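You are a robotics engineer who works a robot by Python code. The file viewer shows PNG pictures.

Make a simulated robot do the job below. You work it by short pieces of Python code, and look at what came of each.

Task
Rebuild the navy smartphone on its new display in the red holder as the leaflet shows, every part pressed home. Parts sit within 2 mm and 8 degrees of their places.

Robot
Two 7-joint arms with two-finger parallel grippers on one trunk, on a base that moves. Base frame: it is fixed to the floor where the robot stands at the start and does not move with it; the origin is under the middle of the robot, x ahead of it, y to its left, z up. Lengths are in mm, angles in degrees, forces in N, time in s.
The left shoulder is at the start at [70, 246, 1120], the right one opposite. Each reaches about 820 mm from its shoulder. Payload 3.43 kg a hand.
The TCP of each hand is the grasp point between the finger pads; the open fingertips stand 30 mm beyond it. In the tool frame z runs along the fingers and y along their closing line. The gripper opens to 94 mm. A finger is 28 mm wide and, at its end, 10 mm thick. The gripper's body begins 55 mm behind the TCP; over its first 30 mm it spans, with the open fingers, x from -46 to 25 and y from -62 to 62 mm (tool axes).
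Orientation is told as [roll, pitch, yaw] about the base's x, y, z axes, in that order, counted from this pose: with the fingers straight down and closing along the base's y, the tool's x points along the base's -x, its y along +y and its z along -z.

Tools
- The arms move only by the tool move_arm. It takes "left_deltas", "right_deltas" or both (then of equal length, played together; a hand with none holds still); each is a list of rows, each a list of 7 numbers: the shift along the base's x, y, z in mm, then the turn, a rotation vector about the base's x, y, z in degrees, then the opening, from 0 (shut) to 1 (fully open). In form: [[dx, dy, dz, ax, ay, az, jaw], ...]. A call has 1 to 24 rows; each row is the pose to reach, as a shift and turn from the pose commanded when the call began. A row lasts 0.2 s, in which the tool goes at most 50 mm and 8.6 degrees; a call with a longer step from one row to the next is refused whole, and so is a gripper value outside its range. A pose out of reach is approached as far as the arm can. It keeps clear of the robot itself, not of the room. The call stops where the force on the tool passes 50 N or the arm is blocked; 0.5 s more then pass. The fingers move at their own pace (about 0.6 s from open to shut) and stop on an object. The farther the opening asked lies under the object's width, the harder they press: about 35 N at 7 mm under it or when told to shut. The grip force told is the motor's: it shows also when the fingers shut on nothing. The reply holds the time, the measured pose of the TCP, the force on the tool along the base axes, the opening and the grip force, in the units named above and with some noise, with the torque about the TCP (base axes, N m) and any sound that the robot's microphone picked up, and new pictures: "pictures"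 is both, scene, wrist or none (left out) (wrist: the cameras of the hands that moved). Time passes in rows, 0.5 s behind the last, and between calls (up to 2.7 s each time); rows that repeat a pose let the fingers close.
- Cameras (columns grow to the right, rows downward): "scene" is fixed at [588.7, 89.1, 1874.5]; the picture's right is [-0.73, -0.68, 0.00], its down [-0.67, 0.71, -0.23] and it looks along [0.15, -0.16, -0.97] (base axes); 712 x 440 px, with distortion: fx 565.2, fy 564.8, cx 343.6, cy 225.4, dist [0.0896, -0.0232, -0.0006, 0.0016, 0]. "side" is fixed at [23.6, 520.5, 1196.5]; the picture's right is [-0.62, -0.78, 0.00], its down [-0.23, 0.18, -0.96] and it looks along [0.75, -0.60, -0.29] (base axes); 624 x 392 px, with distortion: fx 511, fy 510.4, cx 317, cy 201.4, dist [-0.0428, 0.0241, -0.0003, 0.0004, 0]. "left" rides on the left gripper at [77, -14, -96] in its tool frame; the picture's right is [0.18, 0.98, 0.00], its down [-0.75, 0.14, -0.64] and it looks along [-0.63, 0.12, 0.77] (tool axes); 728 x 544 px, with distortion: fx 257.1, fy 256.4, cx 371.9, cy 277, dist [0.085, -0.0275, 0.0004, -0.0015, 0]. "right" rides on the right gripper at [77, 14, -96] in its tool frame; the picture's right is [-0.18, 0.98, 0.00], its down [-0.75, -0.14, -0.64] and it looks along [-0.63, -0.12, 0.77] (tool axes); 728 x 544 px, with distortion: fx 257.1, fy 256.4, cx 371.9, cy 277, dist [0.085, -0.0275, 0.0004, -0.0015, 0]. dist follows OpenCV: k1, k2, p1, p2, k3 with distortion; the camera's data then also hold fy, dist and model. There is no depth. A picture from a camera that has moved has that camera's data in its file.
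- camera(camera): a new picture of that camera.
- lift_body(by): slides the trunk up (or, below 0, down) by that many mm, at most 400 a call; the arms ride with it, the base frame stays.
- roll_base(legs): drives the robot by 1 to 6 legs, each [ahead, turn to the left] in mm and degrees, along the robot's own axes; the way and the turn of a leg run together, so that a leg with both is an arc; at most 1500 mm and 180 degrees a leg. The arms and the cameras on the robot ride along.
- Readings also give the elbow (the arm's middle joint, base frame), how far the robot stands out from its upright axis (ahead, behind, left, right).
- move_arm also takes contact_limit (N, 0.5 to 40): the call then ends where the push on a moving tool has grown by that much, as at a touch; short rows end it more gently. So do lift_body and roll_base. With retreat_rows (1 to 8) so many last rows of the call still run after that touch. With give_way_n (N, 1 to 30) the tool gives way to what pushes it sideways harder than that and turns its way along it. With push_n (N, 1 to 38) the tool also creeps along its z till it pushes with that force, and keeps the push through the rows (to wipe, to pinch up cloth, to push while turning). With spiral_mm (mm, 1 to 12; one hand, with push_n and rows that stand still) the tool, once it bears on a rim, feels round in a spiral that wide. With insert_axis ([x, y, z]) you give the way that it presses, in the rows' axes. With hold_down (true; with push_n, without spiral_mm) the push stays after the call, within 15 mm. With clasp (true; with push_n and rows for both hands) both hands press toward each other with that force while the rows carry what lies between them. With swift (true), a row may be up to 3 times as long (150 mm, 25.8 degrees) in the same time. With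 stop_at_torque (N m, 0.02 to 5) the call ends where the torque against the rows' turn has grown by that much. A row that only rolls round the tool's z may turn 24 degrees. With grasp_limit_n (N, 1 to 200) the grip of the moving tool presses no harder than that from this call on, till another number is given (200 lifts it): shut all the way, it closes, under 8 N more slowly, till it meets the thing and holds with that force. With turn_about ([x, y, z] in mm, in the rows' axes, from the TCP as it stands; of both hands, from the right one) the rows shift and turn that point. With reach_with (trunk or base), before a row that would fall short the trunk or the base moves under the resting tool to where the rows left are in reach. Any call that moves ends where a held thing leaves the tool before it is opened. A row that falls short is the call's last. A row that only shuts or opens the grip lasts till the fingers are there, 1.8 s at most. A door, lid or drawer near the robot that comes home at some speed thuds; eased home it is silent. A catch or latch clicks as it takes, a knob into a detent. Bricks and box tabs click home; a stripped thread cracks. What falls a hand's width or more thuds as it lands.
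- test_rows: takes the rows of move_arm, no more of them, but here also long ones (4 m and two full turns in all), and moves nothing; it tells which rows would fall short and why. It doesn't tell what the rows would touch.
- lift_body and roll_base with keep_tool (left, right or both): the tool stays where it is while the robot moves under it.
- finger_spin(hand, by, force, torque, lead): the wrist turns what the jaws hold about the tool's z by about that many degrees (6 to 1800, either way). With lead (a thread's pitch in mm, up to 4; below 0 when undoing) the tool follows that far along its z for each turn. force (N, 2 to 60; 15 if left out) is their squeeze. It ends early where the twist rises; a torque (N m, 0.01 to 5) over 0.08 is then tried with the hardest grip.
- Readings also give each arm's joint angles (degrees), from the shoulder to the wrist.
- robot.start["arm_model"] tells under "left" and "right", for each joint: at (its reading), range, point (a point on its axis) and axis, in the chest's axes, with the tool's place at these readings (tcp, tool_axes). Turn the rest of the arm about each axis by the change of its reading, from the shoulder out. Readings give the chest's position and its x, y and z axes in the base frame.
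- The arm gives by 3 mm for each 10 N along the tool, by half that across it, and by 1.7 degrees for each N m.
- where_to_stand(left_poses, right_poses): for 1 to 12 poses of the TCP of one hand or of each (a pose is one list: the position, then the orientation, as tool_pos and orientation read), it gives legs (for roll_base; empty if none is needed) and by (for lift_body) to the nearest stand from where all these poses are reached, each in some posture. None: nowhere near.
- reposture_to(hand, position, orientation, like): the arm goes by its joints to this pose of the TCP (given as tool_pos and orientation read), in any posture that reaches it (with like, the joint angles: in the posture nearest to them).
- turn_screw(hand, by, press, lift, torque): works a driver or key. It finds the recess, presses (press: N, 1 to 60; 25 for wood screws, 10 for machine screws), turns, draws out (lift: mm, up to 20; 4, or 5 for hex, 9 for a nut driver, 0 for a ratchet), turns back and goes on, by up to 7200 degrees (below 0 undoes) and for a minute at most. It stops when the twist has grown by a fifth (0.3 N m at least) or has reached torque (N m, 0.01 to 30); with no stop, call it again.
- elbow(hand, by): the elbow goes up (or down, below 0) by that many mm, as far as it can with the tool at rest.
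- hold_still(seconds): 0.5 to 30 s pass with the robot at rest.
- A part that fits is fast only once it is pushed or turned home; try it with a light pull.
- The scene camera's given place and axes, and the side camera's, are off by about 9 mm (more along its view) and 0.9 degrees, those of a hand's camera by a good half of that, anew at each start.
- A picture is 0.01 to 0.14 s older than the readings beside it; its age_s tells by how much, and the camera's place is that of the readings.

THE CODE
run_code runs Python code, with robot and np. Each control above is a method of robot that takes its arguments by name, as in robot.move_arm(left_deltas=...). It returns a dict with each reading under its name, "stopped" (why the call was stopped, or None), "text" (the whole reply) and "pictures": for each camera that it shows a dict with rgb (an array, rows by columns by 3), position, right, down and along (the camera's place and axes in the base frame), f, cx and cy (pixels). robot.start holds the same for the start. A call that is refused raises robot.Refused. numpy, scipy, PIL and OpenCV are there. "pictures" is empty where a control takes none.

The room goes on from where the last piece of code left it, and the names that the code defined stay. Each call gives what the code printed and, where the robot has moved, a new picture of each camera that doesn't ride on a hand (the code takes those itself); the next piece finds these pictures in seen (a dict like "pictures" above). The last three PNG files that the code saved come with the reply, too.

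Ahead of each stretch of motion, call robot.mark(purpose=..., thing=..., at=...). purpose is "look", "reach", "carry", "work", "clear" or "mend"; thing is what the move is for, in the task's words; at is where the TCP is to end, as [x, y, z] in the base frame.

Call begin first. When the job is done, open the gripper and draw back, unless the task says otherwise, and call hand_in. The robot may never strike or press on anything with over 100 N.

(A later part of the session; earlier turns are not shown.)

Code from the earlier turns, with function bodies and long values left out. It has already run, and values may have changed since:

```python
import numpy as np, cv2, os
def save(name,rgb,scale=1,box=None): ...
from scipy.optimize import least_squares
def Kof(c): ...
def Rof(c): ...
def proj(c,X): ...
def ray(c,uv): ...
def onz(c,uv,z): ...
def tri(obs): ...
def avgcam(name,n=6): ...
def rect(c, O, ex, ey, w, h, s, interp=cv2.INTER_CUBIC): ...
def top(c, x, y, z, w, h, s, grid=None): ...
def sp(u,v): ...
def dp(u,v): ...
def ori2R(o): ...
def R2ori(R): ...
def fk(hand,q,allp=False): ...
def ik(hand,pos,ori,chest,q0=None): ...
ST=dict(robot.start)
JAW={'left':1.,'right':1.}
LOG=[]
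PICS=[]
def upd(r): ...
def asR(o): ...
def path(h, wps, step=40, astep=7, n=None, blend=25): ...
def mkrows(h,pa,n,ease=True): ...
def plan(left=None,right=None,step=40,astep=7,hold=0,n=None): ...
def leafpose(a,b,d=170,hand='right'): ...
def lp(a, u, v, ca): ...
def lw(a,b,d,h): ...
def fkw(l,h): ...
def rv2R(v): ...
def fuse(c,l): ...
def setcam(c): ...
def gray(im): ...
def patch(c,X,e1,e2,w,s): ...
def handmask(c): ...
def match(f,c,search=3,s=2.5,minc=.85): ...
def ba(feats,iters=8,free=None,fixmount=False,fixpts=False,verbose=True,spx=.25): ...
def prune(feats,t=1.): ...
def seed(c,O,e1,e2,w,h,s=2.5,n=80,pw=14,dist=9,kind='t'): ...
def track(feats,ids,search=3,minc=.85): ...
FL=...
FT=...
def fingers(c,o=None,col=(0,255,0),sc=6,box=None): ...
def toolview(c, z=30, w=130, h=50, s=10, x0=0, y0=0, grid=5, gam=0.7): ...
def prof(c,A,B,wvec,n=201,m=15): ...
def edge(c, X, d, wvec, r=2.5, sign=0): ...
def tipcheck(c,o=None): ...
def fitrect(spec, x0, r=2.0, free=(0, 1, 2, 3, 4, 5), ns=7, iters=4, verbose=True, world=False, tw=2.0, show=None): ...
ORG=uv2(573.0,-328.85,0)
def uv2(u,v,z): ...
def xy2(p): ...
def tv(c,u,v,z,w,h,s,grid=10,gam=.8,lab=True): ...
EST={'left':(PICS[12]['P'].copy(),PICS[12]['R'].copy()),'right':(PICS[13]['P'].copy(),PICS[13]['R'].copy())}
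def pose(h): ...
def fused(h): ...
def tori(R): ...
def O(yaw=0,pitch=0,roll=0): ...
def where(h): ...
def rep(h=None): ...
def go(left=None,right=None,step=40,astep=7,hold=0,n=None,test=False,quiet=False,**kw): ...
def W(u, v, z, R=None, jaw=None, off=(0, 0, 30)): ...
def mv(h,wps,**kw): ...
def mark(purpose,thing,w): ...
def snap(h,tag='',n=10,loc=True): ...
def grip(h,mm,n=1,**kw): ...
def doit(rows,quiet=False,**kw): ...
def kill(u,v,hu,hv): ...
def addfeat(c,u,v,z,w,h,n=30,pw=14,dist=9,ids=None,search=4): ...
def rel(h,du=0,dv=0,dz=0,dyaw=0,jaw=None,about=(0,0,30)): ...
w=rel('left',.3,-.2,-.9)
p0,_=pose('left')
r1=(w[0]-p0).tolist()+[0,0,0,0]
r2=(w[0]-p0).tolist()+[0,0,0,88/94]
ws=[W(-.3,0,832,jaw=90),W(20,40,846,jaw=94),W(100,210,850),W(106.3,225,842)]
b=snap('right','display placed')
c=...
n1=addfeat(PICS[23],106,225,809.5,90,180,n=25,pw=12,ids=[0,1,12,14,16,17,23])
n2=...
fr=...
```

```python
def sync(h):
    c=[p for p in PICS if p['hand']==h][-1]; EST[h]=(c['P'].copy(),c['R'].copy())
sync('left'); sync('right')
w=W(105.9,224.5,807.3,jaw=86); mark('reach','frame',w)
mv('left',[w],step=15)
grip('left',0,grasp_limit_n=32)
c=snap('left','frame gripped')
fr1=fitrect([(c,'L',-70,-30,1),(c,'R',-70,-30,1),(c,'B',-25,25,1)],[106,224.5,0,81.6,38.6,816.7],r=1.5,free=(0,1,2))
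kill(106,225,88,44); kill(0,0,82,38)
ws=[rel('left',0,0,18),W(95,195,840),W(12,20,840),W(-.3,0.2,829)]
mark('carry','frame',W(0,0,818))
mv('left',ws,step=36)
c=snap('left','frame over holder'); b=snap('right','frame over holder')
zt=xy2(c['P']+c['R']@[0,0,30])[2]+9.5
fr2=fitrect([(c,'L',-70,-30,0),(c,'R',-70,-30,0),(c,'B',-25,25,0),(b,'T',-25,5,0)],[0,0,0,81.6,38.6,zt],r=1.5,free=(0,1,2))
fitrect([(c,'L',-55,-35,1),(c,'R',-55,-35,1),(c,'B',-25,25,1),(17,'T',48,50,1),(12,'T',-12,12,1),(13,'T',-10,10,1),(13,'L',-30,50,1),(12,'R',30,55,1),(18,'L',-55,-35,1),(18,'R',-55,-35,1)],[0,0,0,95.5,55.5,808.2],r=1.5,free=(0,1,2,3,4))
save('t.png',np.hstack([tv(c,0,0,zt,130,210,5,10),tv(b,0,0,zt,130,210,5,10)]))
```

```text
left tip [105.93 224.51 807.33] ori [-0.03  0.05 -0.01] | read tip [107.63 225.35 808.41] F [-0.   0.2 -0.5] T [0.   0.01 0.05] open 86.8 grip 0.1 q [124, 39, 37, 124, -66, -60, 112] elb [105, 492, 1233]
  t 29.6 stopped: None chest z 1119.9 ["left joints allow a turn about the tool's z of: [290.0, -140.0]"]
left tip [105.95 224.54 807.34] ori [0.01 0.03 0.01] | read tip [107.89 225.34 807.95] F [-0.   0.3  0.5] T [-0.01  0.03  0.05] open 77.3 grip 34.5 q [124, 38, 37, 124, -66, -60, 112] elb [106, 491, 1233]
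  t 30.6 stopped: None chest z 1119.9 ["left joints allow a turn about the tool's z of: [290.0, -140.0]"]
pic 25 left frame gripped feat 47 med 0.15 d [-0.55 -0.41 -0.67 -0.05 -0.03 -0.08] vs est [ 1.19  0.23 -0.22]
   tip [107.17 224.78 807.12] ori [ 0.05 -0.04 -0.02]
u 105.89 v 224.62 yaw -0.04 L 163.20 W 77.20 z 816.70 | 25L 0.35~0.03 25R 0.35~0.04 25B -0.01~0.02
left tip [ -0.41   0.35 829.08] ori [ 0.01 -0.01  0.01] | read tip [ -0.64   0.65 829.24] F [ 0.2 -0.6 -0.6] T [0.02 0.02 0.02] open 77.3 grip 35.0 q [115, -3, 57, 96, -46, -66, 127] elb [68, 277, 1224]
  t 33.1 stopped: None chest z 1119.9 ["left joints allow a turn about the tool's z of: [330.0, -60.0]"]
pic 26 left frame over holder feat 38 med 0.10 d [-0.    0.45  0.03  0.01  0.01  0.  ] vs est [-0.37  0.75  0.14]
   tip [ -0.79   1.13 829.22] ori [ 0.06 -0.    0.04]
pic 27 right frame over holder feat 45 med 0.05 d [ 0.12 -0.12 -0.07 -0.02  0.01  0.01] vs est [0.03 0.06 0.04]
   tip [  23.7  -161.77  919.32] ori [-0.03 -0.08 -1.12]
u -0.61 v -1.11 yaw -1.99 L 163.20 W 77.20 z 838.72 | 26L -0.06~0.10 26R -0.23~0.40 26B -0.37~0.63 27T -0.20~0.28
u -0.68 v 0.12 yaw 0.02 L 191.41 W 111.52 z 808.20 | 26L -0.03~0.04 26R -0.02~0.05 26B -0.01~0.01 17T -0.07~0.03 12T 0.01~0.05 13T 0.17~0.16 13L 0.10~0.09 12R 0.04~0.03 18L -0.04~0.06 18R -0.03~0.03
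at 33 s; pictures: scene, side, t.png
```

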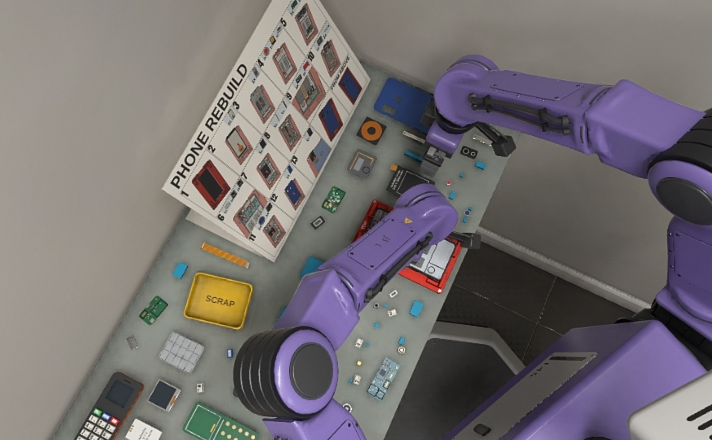

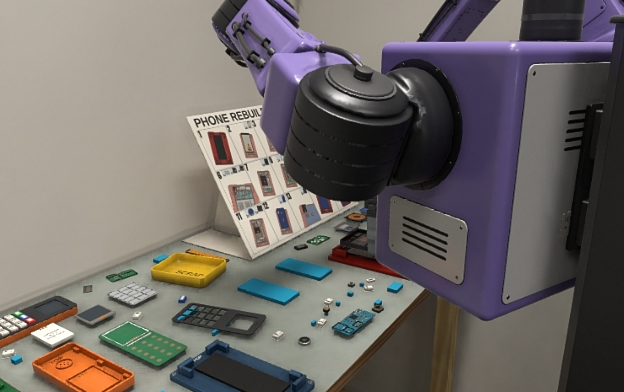

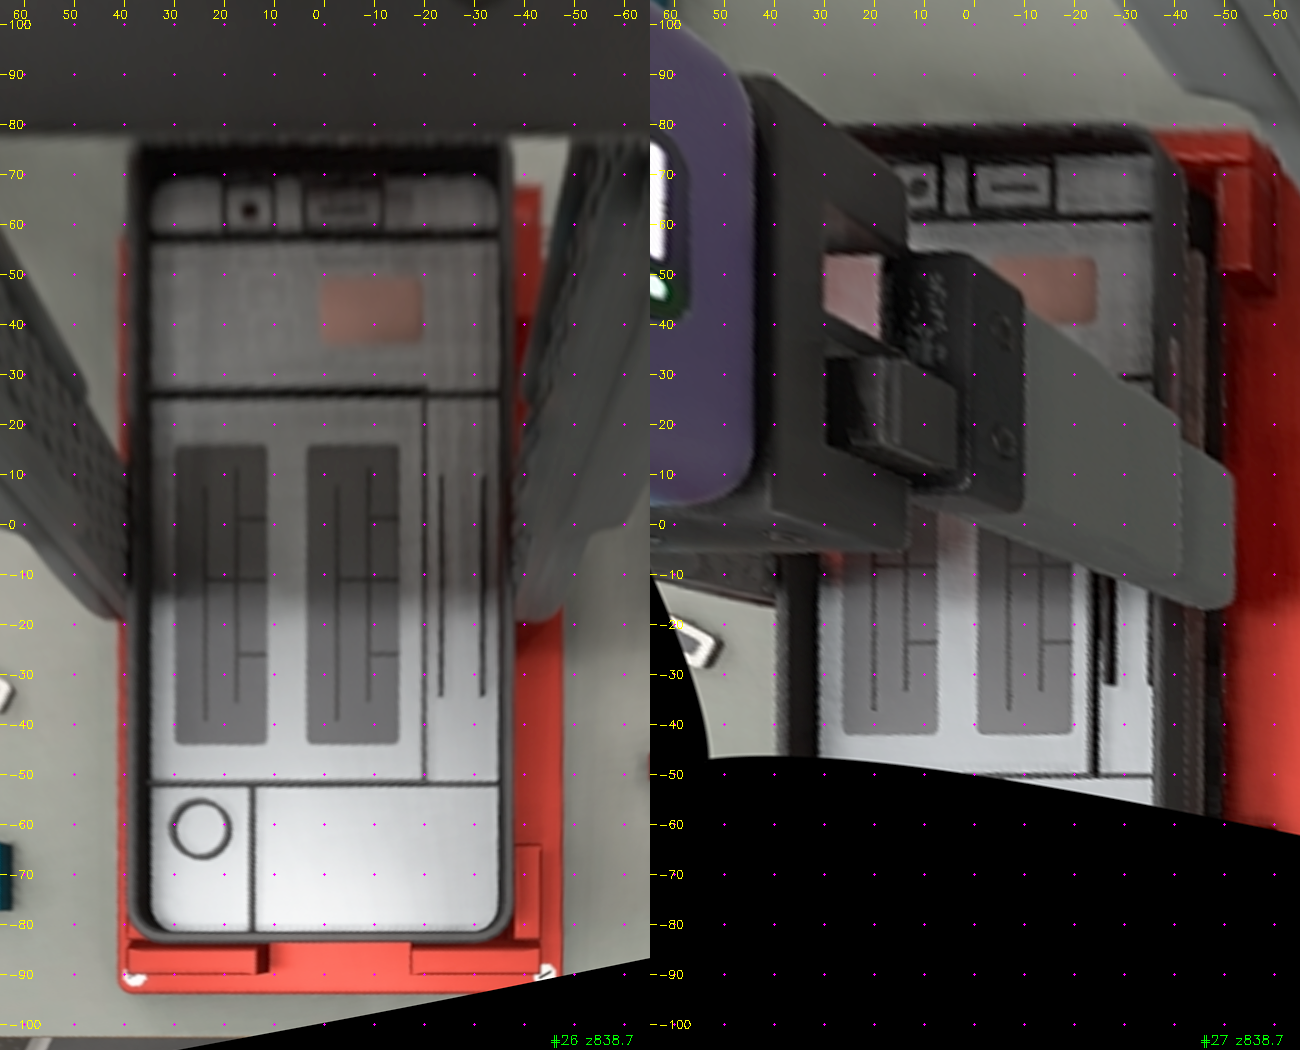

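```python
def mf(h): return xy2(np.array(ST[h+'_mean force'])+ORG).round(2) if h+'_mean force' in LOG[-1] else None
ws=[rel('left',1.4,-.7,-4),rel('left',1.4,-.7,-12.5)]
mark('carry','frame',ws[-1])
mv('left',ws,step=2.5,contact_limit=8,hold=2); print(mf('left'))
c=snap('left','frame down')
zt=xy2(c['P']+c['R']@[0,0,30])[2]+9.5
save('t.png',tv(c,0,0,zt,130,210,5,10))
```

```text
left tip [  0.61   0.44 816.73] ori [ 0.08 -0.    0.04] | read tip [  0.36   0.29 817.6 ] F [0.2 1.3 2.8] T [0.05 0.04 0.  ] open 77.3 grip 35.0 q [113, -4, 56, 95, -47, -65, 127] elb [66, 273, 1217]
  t 35.1 stopped: None chest z 1119.9 ["left joints allow a turn about the tool's z of: [320.0, -60.0]"]
[ 0.25 -0.53  1.64]
pic 28 left frame down feat 37 med 0.08 d [ 0.27  0.28 -0.14  0.    0.01 -0.02] vs est [0.04 0.09 0.78]
   tip [  0.67   0.55 817.51] ori [ 0.12 -0.04  0.04]
at 35 s; pictures: scene, side, t.png
```

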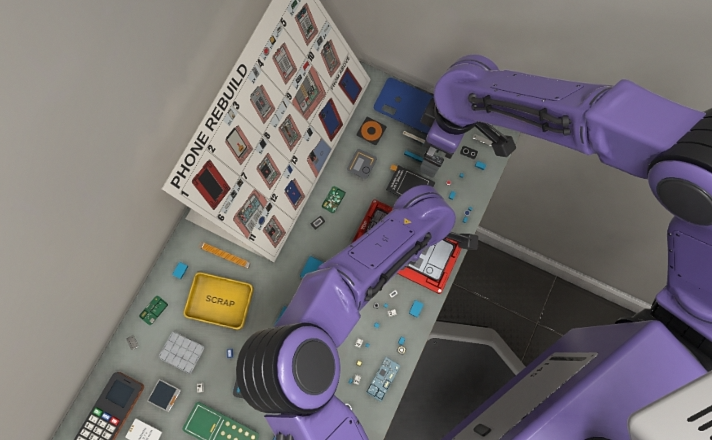

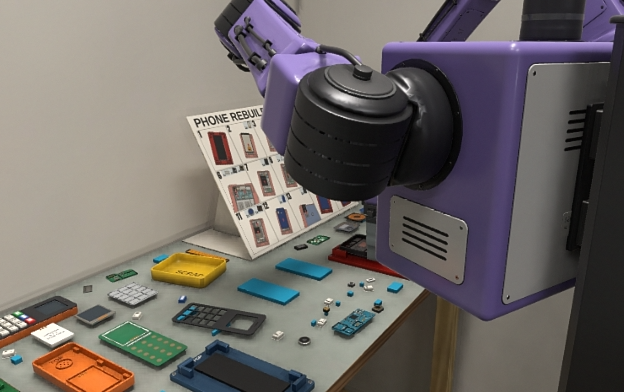

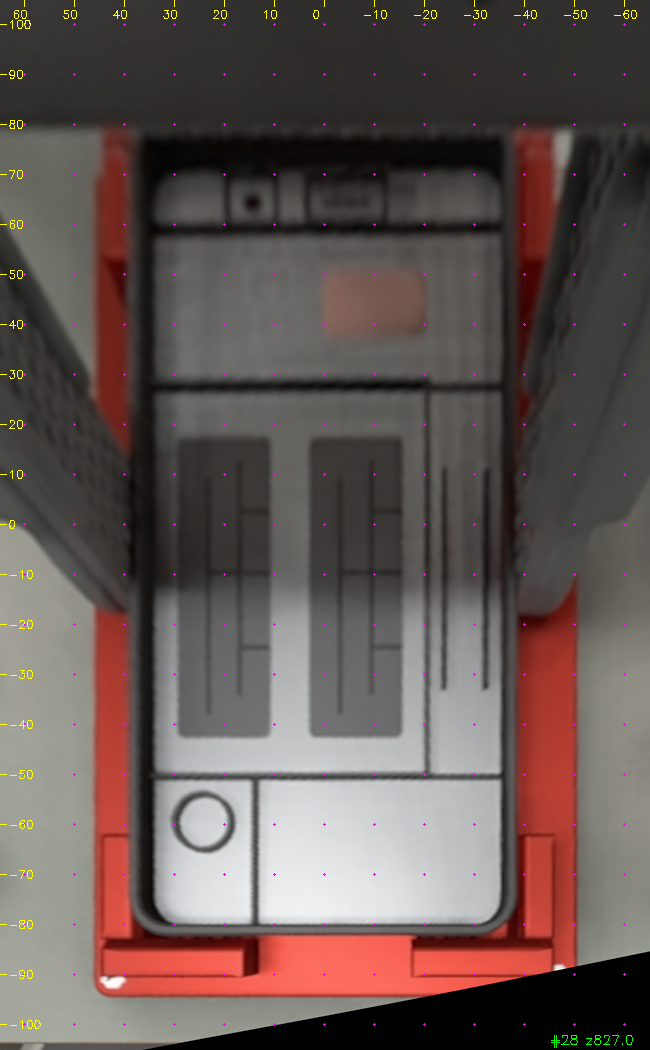

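```python
def press(h,N,rows=5,**kw):
    r=doit({h+'_deltas':[[0,0,0,0,0,0,JAW[h]]]*rows},push_n=N,**kw); print('  mean F',mf(h)); return r
mark('work','frame',rel('left',0,0,-.5))
press('left',20,6)
c=snap('left','frame pressed')
```

```text
left tip [  1.89  -0.09 817.94] ori [0.24 0.02 0.04] | read tip [  1.89  -0.09 817.94] F [ 0.5  0.7 18.7] T [ 0.29  0.15 -0.04] open 77.3 grip 34.9 q [113, -4, 55, 94, -47, -65, 126] elb [68, 272, 1219]
  t 36.5 stopped: None chest z 1121.6 ["left joints allow a turn about the tool's z of: [320.0, -60.0]", 'heard: snap']
  mean F [ 0.92  0.96 14.5 ]
pic 29 left frame pressed feat 33 med 0.10 d [-0.94  0.22 -1.28  0.08  0.04 -0.  ] vs est [-1.16  0.63 -1.57]
   tip [  0.74   0.59 816.37] ori [0.35 0.01 0.03]
at 37 s; pictures: scene, side
```

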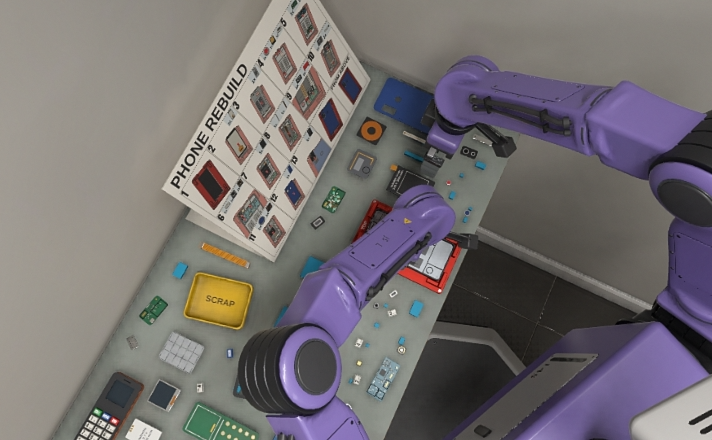

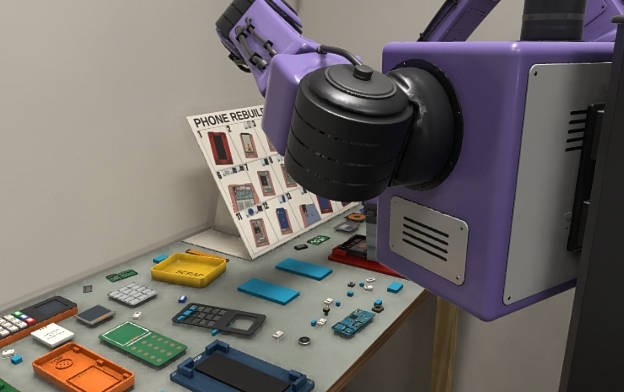

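```python
save('t.png',tv(24,-15,-150,803,120,80,10,10))
print(xy2(PICS[24]['position']))
save('s.png',np.hstack([tv(23,-10,230,810,80,60,9,10),tv(12,-10,230,810,80,60,9,10)]))
def release(h,mm,up=0,n=2,**kw):
    rows=[[0,0,up*(i+1)/n,0,0,0,min(1,mm/94.)] for i in range(n)]; return doit({h+'_deltas':rows},quiet=True,**kw)
mark('clear','frame',W(0,0,845))
release('left',88,0,2)
print(ST['left_contact_force'],ST['left_opening'])
wl=[W(.5,.5,838,jaw=88),W(-5,50,852,jaw=80),W(-22,215,850,jaw=26),W(-25,235,834,jaw=22)]
wr=[W(-17,-151,832,O(90),jaw=24)]
go(wl,wr,test=True)
```

```text
[ -59.15 -153.46 1054.39]
[0.0, 0.6, -0.1] 88.3
{'left_deltas': 15, 'right_deltas': 15} left hand would fall short: row 14, 15 (row 14: joint 4 at its end (1 is at the shoulder); short by 5.0 mm and 0.0 degrees; the last pose is in reach with the trunk moved by 50.0 mm; with reach_with the robot looks for a place from which the rows are in reach)
at 38 s; pictures: scene, side, t.png, s.png
```

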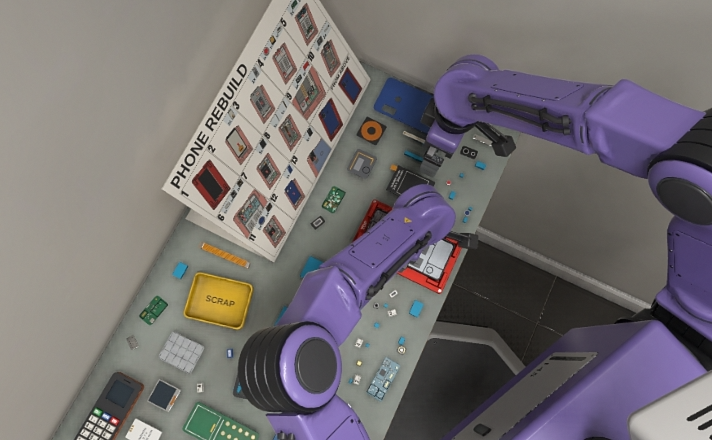

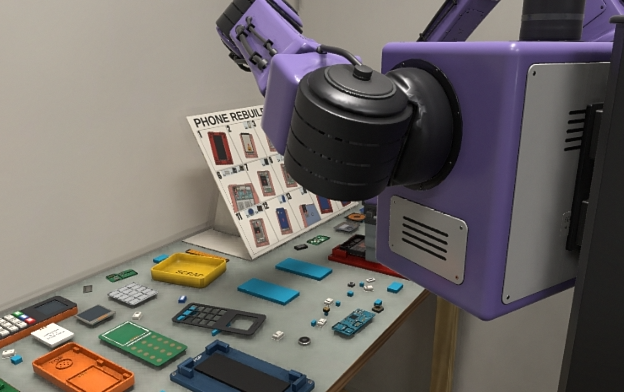

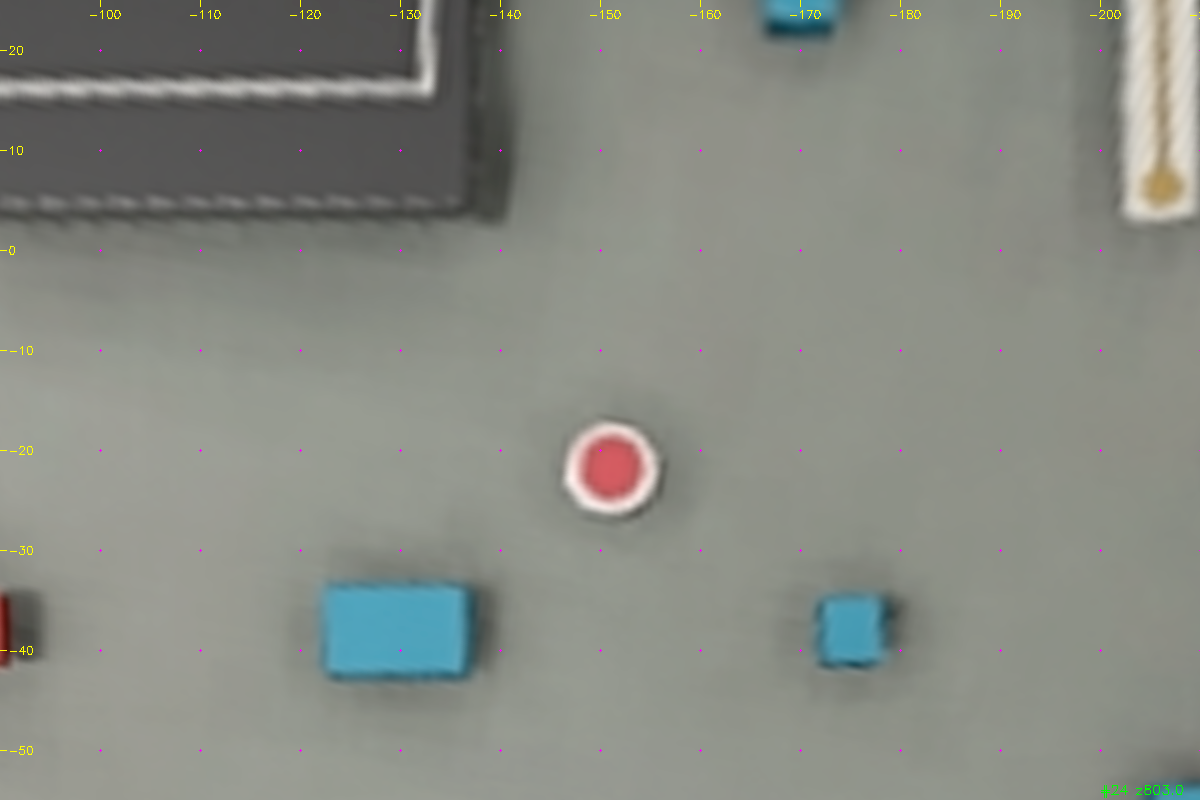

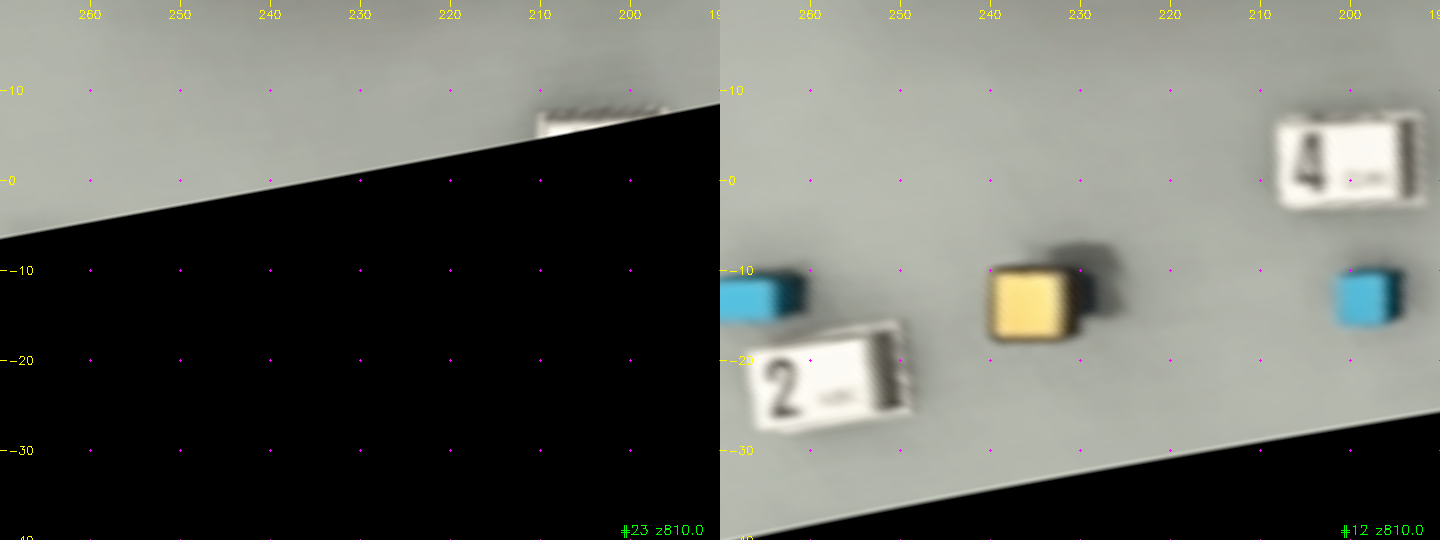

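```python
mark('clear','frame',rel('left',0,0,100))
r=upd(robot.lift_body(by=100))
for h in EST: EST[h]=fused(h)
rep()
c=snap('left','frame placed'); b=snap('right','frame placed')
n1=addfeat(c,0,0,818.5,76,160,n=30,pw=12,dist=8,ids=[c['id'],b['id']])
print(np.array([xy2(f['X']) for f in n1]))
save('t.png',np.hstack([tv(c,0,0,818.5,130,210,5.5,10),tv(b,0,0,818.5,130,210,5.5,10)]))
```

```text
left tip [  1.77   0.05 915.7 ] ori [0.4  0.02 0.06] | read tip [  1.77   0.05 915.7 ] F [-0.3 -0.1  0. ] T [0.   0.01 0.  ] open 88.3 grip 0.1 q [113, -4, 55, 94, -47, -65, 127] elb [68, 271, 1319]
right tip [  24.53 -161.66 1019.36] ori [-0.04 -0.09 -1.18] | read tip [  24.53 -161.66 1019.36] F [ 0.7 -0.8 -0.9] T [ 0.01 -0.01  0.02] open 94.3 grip 0.0 q [151, -3, 4, 107, 15, -51, -8] elb [-215, -66, 1457]
  t 39.9 stopped: None chest z 1219.8 []
pic 30 left frame placed feat 56 med 0.18 d [-1.07 -0.22 -0.45  0.04  0.02 -0.03] vs est [-1.07  0.03 -0.46]
   tip [  0.71   0.08 915.24] ori [0.41 0.02 0.04]
pic 31 right frame placed feat 41 med 0.14 d [-0.67  0.13 -0.42 -0.03  0.1   0.05] vs est [-0.65  0.48 -0.58]
   tip [  23.83 -161.17 1018.78] ori [-0.02  0.01 -1.08]
[[-51.06 -34.53 823.81]
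 [-44.82 -18.97 820.26]
 [-37.13 -13.01 819.14]
 [-36.74  14.51 819.05]
 [-36.82  28.37 819.62]
 [-37.08   0.96 819.12]
 [ 71.63 -10.6  819.43]]
at 40 s; pictures: scene, side, t.png
```

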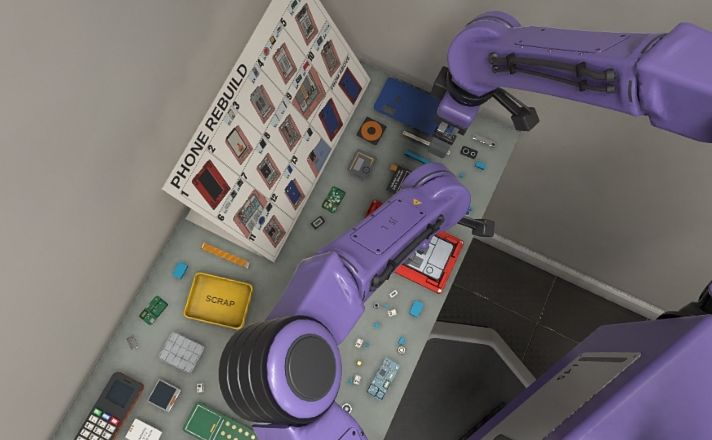

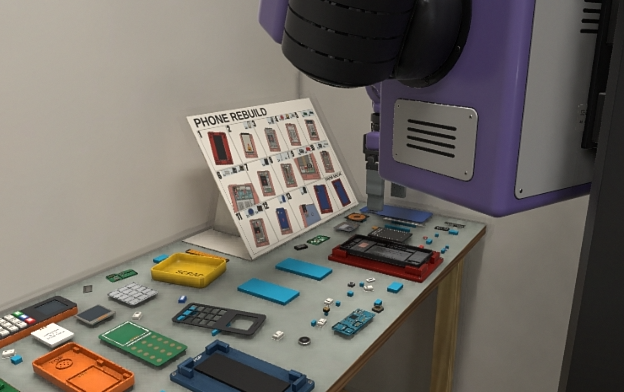

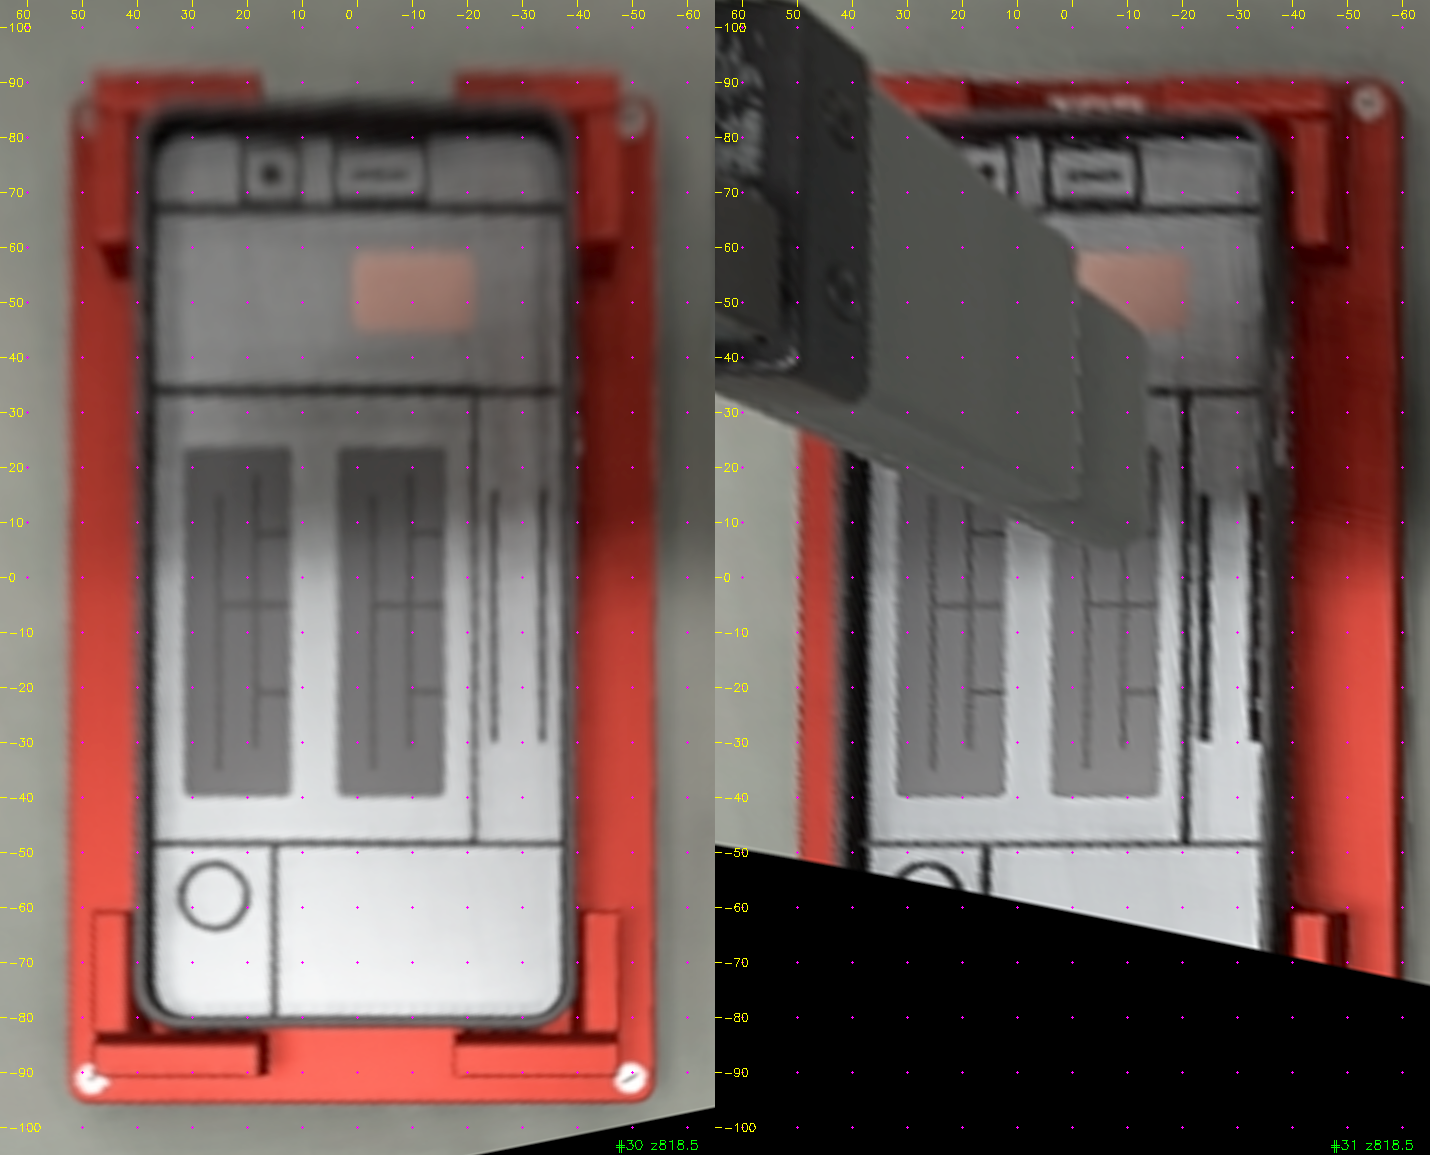

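```python
wl=[W(-15,200,870,jaw=30),W(-23,235.5,834,jaw=20)]
wr=[W(-21.8,-151,828,O(82),jaw=20,off=(-5,0,30))]
go(wl,wr,test=True)
mark('reach','front camera and vibration motor',wr[0])
go(wl,wr)
c=snap('left','above front camera'); b=snap('right','above motor')
save('t.png',np.hstack([tv(c,-14,235,810,60,60,12,5),tv(b,-22,-151,803,60,60,12,5)]))
save('s.png',np.hstack([c['rgb'],b['rgb']]))
```

```text
{'left_deltas': 14, 'right_deltas': 14} every row is in reach
left tip [-21.14 235.04 836.53] ori [-0.19  0.12 -0.08] | read tip [-21.14 235.04 836.53] F [-0.9 -0.3  0.6] T [-0.   -0.04  0.  ] open 20.3 grip 0.0 q [119, 15, 30, 137, -98, -40, 152] elb [102, 373, 1336]
  t 43.4 stopped: None chest z 1219.4 ["left joints allow a turn about the tool's z of: [220.0, -20.0]", "right joints allow a turn about the tool's z of: [210.0, -140.0]"]
right tip [ -21.69 -155.94  828.77] ori [-0.01 -0.18 81.95] | read tip [ -21.19 -155.93  829.26] F [-0.4  0.3 -0.2] T [-0.   -0.01  0.01] open 20.4 grip 0.1 q [124, 9, 8, 108, -31, -23, -70] elb [-160, -158, 1358]
  t 43.4 stopped: None chest z 1219.4 ["left joints allow a turn about the tool's z of: [220.0, -20.0]", "right joints allow a turn about the tool's z of: [210.0, -140.0]"]
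pic 32 left above front camera feat 19 med 0.08 d [-0.7  -0.07 -0.61  0.05  0.05 -0.02] vs est [-1.02  0.04 -0.68]
   tip [-22.15 235.11 835.85] ori [-0.12  0.1  -0.06]
pic 33 right above motor feat 26 med 0.08 d [-0.82 -0.36 -0.27 -0.07  0.02  0.04] vs est [-0.45 -0.08 -0.05]
   tip [ -22.15 -155.99  828.73] ori [ 0.02 -0.24 81.97]
at 43 s; pictures: scene, side, t.png, s.png
```

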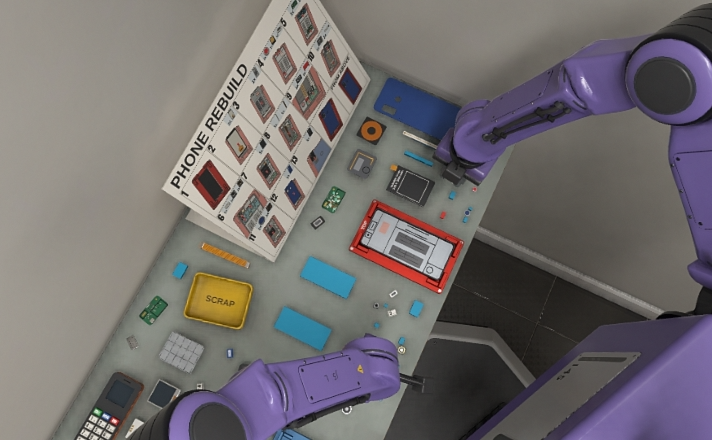

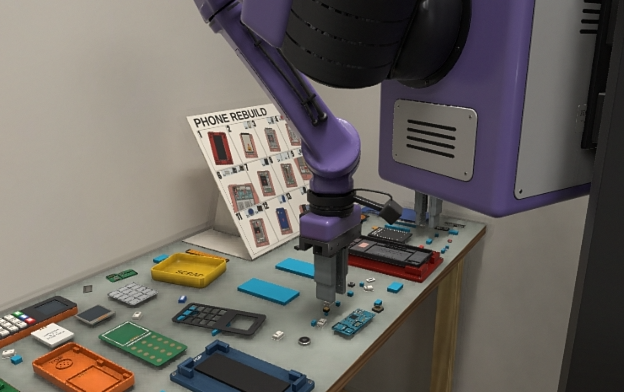

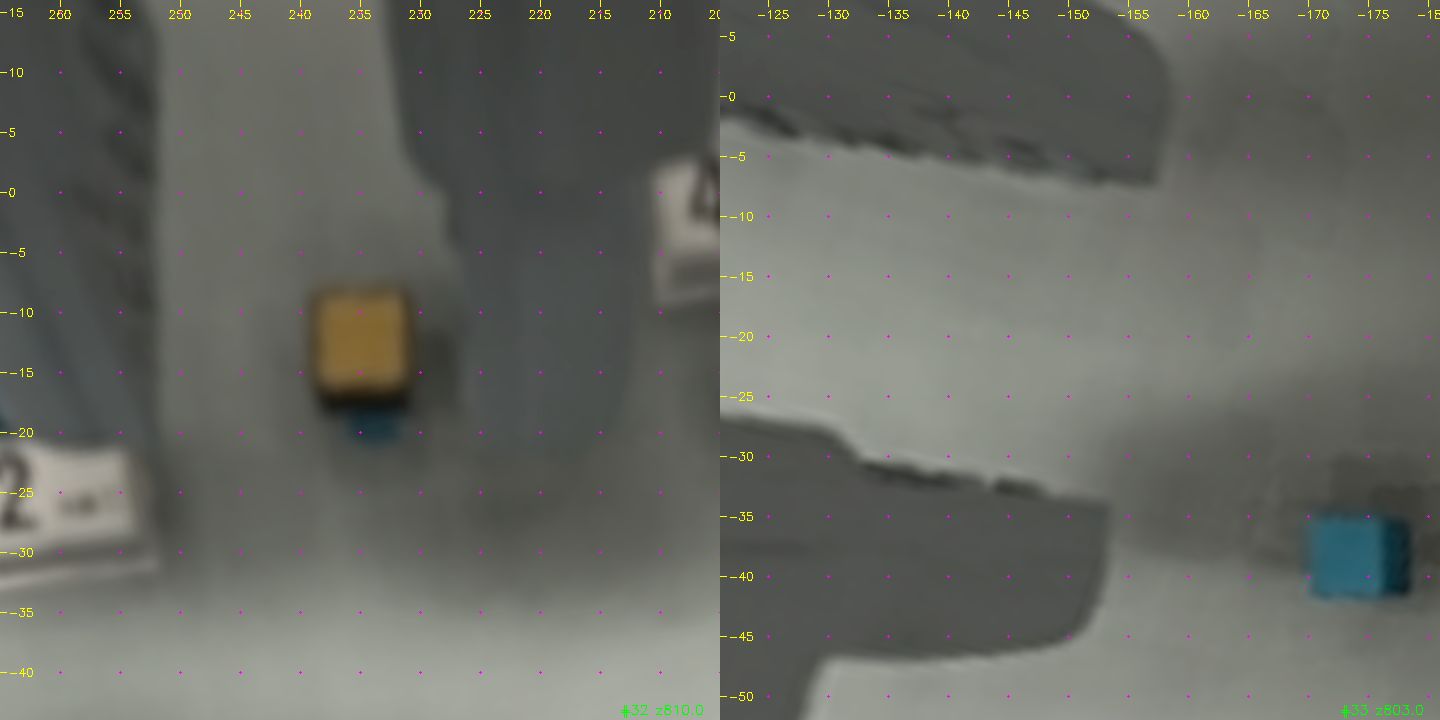

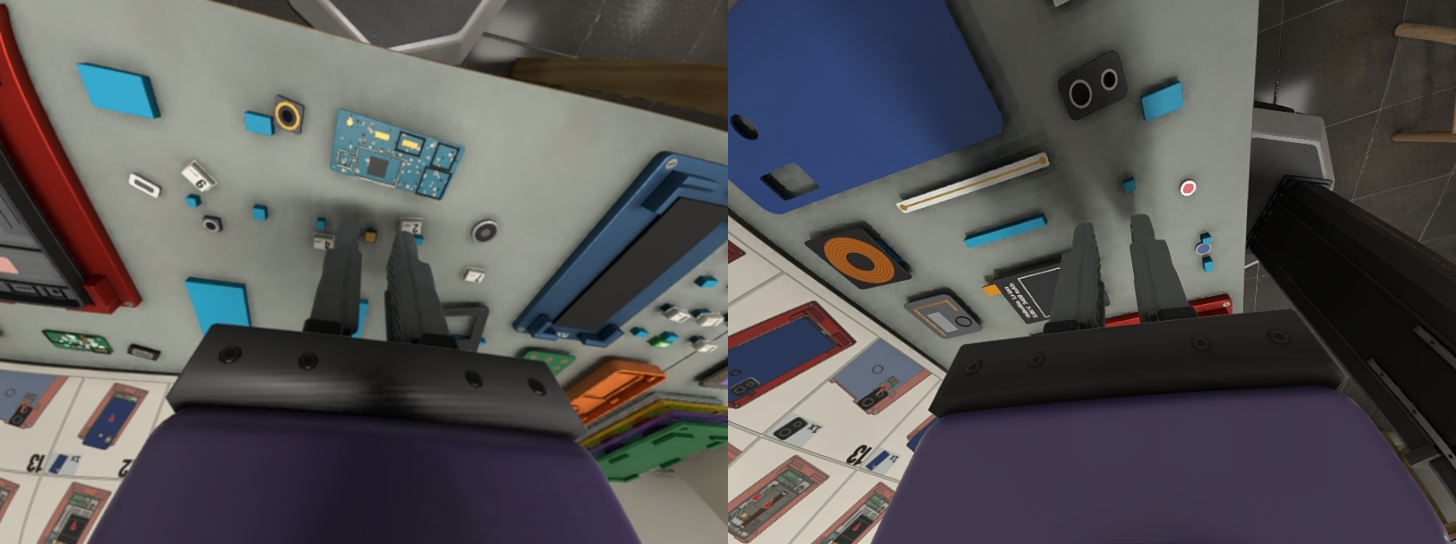

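```python
S1=avgcam('scene',6); S1.update({k:PICS[14][k] for k in('position','right','down','along','hand','id')})
ims=[tv(k,-45,-155,803,110,110,4.5,10) for k in(14,24,27)]; ims2=[tv(k,-45,-155,803,110,110,4.5,10) for k in(31,33,S1)]
save('t.png',np.vstack([np.hstack(ims),np.hstack(ims2)]))
print(LOG[-1]['text'])
```

```text
time_s: 43.4
left_tool_pos: [551.4, 70.3, 866.8]
left_orientation: [-0.2, 0.2, 17.8]
left_contact_force: [-0.8, -0.6, 0.6]
left_ft_torque: [0.01, -0.04, 0.0]
left_opening: 20.3
left_grip_force: 0.0
left_joint angles: [119.4, 14.6, 29.9, 136.7, -98.1, -40.2, 152.0]
left_elbow: [626.4, 239.5, 1335.8]
right_tool_pos: [671.5, -302.5, 859.1]
right_orientation: [0.0, -0.3, 99.9]
right_contact_force: [-0.5, 0.2, -0.2]
right_ft_torque: [0.0, -0.01, 0.01]
right_opening: 20.4
right_grip_force: 0.1
right_joint angles: [124.1, 8.6, 8.5, 108.5, -30.7, -22.8, -69.5]
right_elbow: [540.7, -346.6, 1357.5]
left joints allow a turn about the tool's z of: [220.0, -20.0]
right joints allow a turn about the tool's z of: [210.0, -140.0]
trunk travel left (down, up): [-800.0, 40.0]
robot x, y, heading: [258.5, -19.3, -7.9]
stands out: [507.0, 272.0, 375.0, 342.0]
chest position: [260.5, -17.6, 1219.4]
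chest axes: [[0.9905, -0.1375, -0.0002], [0.1375, 0.9905, 0.0], [0.0002, -0.0001, 1.0]]
at 43 s; pictures: t.png
```

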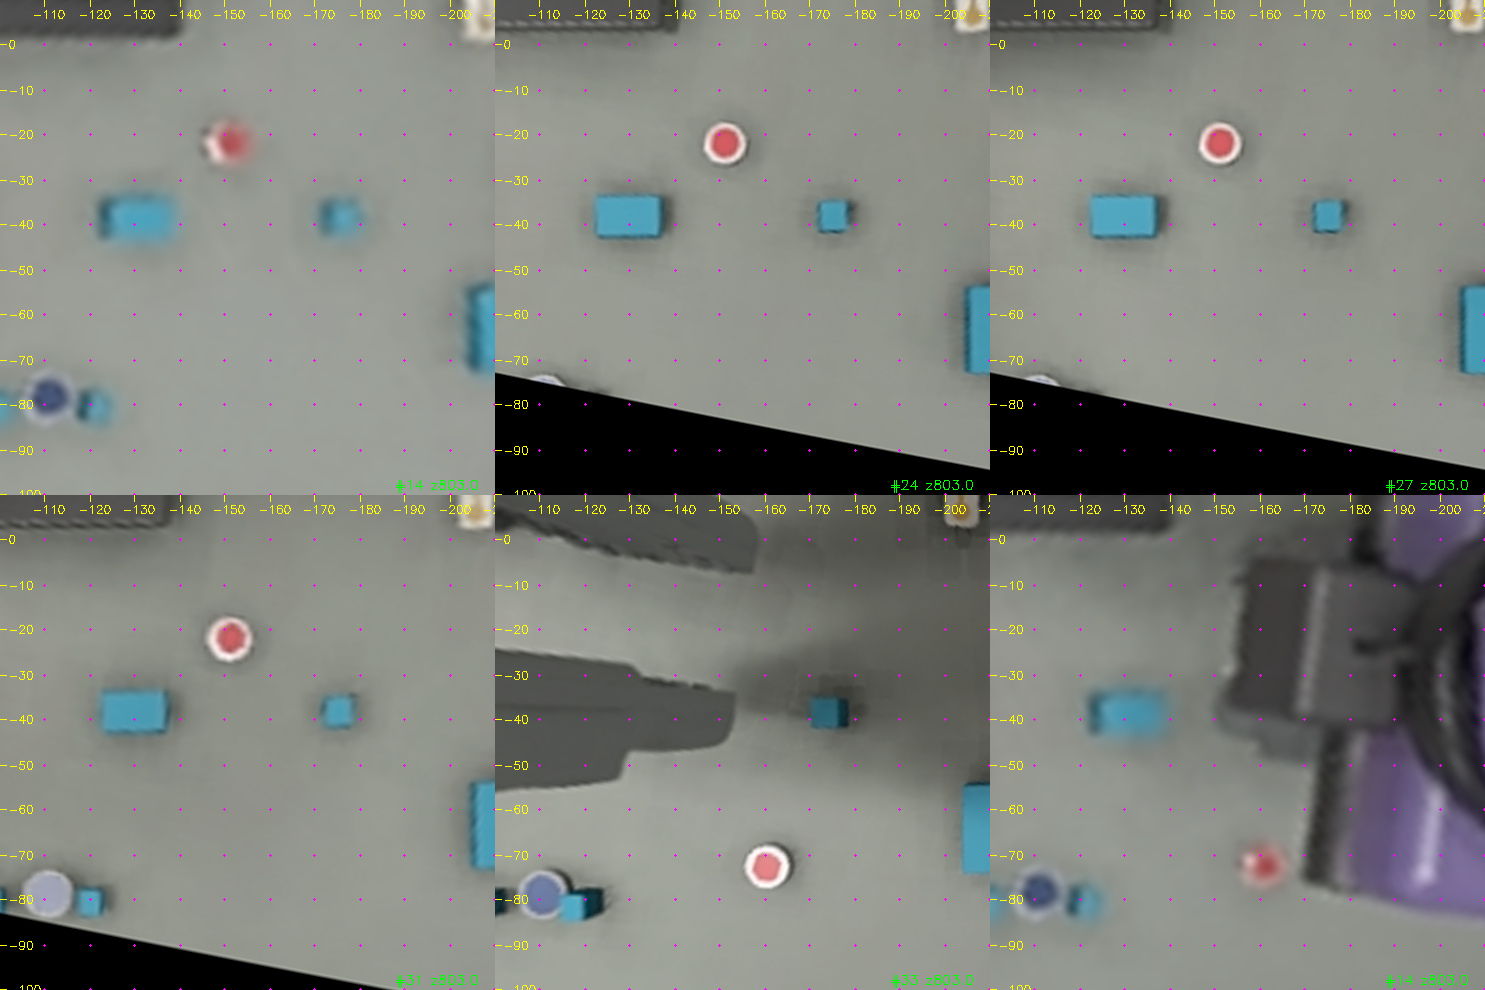

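```python
kill(-22,-151,14,14)
def fitcirc(cams,u,v,z,rad,free=(0,1,2),r=1.2,sign=0,angs=None,verbose=True):
    x=np.array([u,v,rad,z],float); free=list(free)
    for it in range(4):
        ob=[]
        for c in cams:
            c=PICS[c] if isinstance(c,(int,np.integer)) else c
            for a in np.radians(np.arange(0,360,15) if angs is None else angs):
                n=uv2(np.cos(a),np.sin(a),0)-ORG; X=uv2(x[0],x[1],x[3])+n*x[2]
                o,g=edge(c,X,n,np.cross([0,0,1],n)*.6,r,sign)
                if g>1: ob.append((c,ray(c,proj(c,X+o*n))[0]))
        def f(p):
            y=x.copy(); y[free]=p; C=uv2(y[0],y[1],y[3])
            return np.r_[[np.linalg.norm(c['position']+d*(y[3]-c['position'][2])/d[2]-C)-y[2] for c,d in ob],.01*(p-x[free])]
        s=least_squares(f,x[free],loss='soft_l1',f_scale=.1); x[free]=s.x
    if verbose: print('circle u %.2f v %.2f D %.2f z %.2f rms %.2f n %d'%(x[0],x[1],2*x[2],x[3],np.std(s.fun),len(ob)))
    return x
fitcirc([24,27,31,20,28],-21.8,-151,803,3.2,free=(0,1,2,3),sign=1)
mo=fitcirc([33],-72.5,-160.5,803,3.2,sign=1)
wr=[W(mo[0],mo[1],820,O(90),jaw=20,off=(-5.5,0,30))]
mark('reach','vibration motor',wr[0])
mv('right',wr,step=25)
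b=snap('right','above motor')
mo=fitcirc([33,b],mo[0],mo[1],803,3.2,sign=1,free=(0,1,2,3))
save('t.png',np.hstack([tv(33,-72.5,-160,803,40,40,16,5),tv(b,-72.5,-160,803,40,40,16,5)]))
```

```text
circle u -21.92 v -151.19 D 6.44 z 803.61 rms 0.15 n 120
circle u -72.70 v -160.38 D 6.34 z 803.00 rms 0.11 n 24
right tip [ -72.59 -165.91  820.1 ] ori [-0.1   0.04 90.08] | read tip [ -71.82 -166.1   821.35] F [-0.1  0.  -0.1] T [ 0.01 -0.    0.01] open 20.4 grip 0.1 q [126, 10, 3, 117, -40, -14, -76] elb [-169, -162, 1360]
  t 44.7 stopped: None chest z 1219.4 ["right joints allow a turn about the tool's z of: [280.0, -130.0]"]
pic 34 right above motor feat 45 med 0.07 d [-0.67 -0.64 -0.56  0.    0.02  0.01] vs est [-0.26 -0.58  0.59]
   tip [ -72.74 -166.54  820.69] ori [-0.31  0.14 90.25]
circle u -72.45 v -161.02 D 6.36 z 804.14 rms 0.11 n 48
at 45 s; pictures: scene, side, t.png
```

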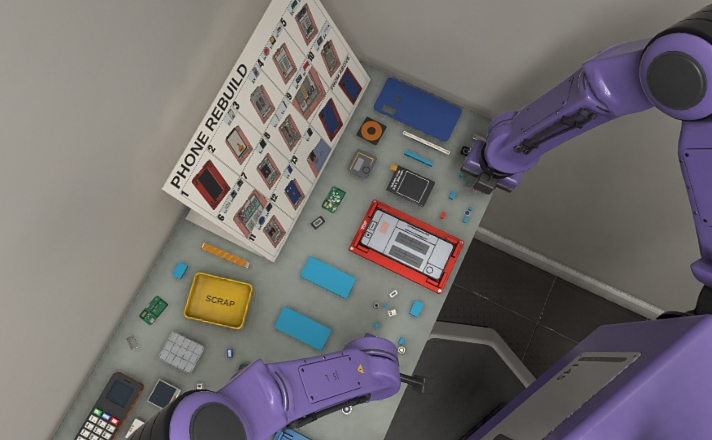

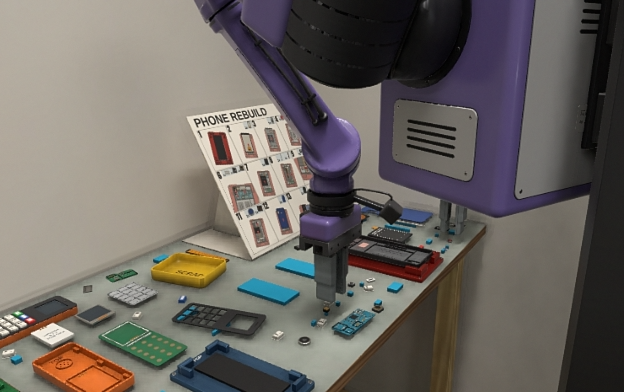

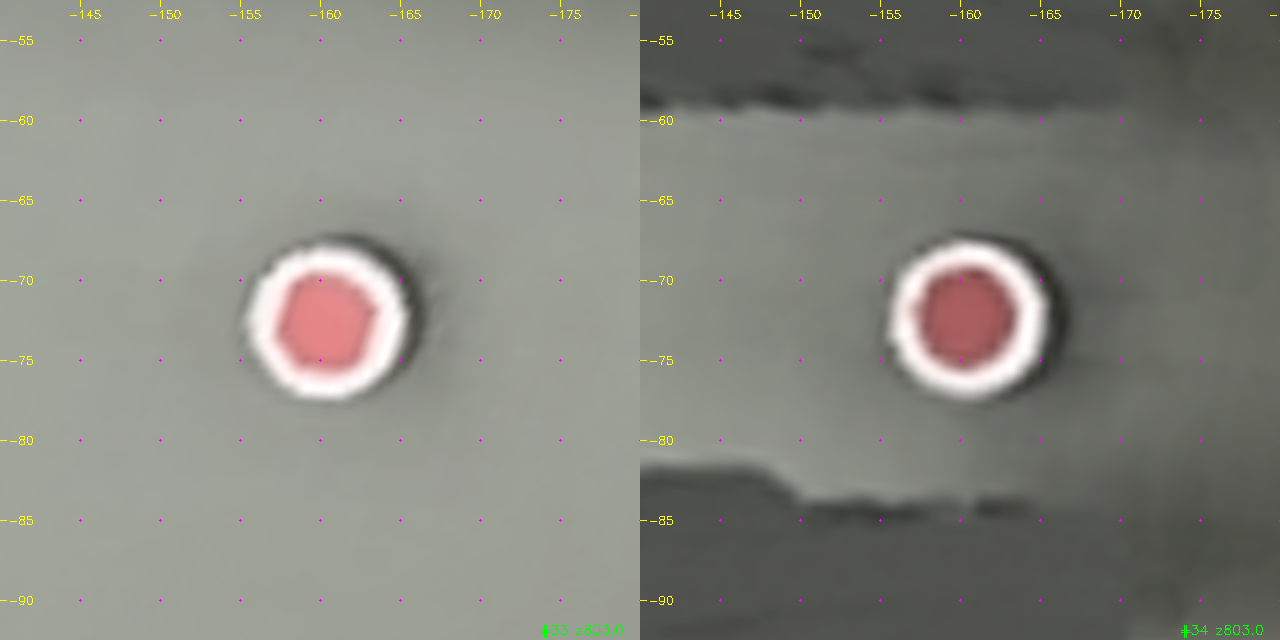

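```python
n2=addfeat(PICS[34],-20,-170,806,200,190,n=40,pw=12)+addfeat(PICS[32],-50,220,805,230,110,n=35,pw=12)+addfeat(PICS[30],-50,0,812,300,130,n=35,pw=12,ids=[30,31])
print(len(n2)); ba(FL+FT); prune(FT,.6); ba(FL+FT)
for k in(32,33,34): print(k,PICS[k]['open'],tipcheck(PICS[k]))
sync('left');sync('right'); print(where('left'),where('right'))
mo=fitcirc([33,34],mo[0],mo[1],803.6,3.2,sign=1,free=(0,1,2))
save('t.png',np.hstack([toolview(PICS[32],w=50,h=60,s=14),toolview(PICS[34],w=50,h=60,s=14)]))
```

```text
31
pts 384 obs 2230 median px 0.07 mount L [ 6.1  -2.17 -4.28 -0.03 -0.24  0.11] R [ 5.78 -8.12 -8.55  0.15 -0.19  0.48]
pts 384 obs 2230 median px 0.07 mount L [ 6.1  -2.17 -4.28 -0.03 -0.24  0.11] R [ 5.78 -8.12 -8.55  0.15 -0.19  0.48]
32 20.3 [-0.   22.48]
33 20.4 [-0.05 21.47]
34 20.4 [-0.06 21.53]
tip [-21.86 235.05 836.1 ] ori [-0.14  0.1  -0.06] tip [ -72.23 -166.53  820.88] ori [-0.34  0.11 90.23]
circle u -71.98 v -160.67 D 6.37 z 803.60 rms 0.10 n 48
at 45 s; pictures: t.png
```

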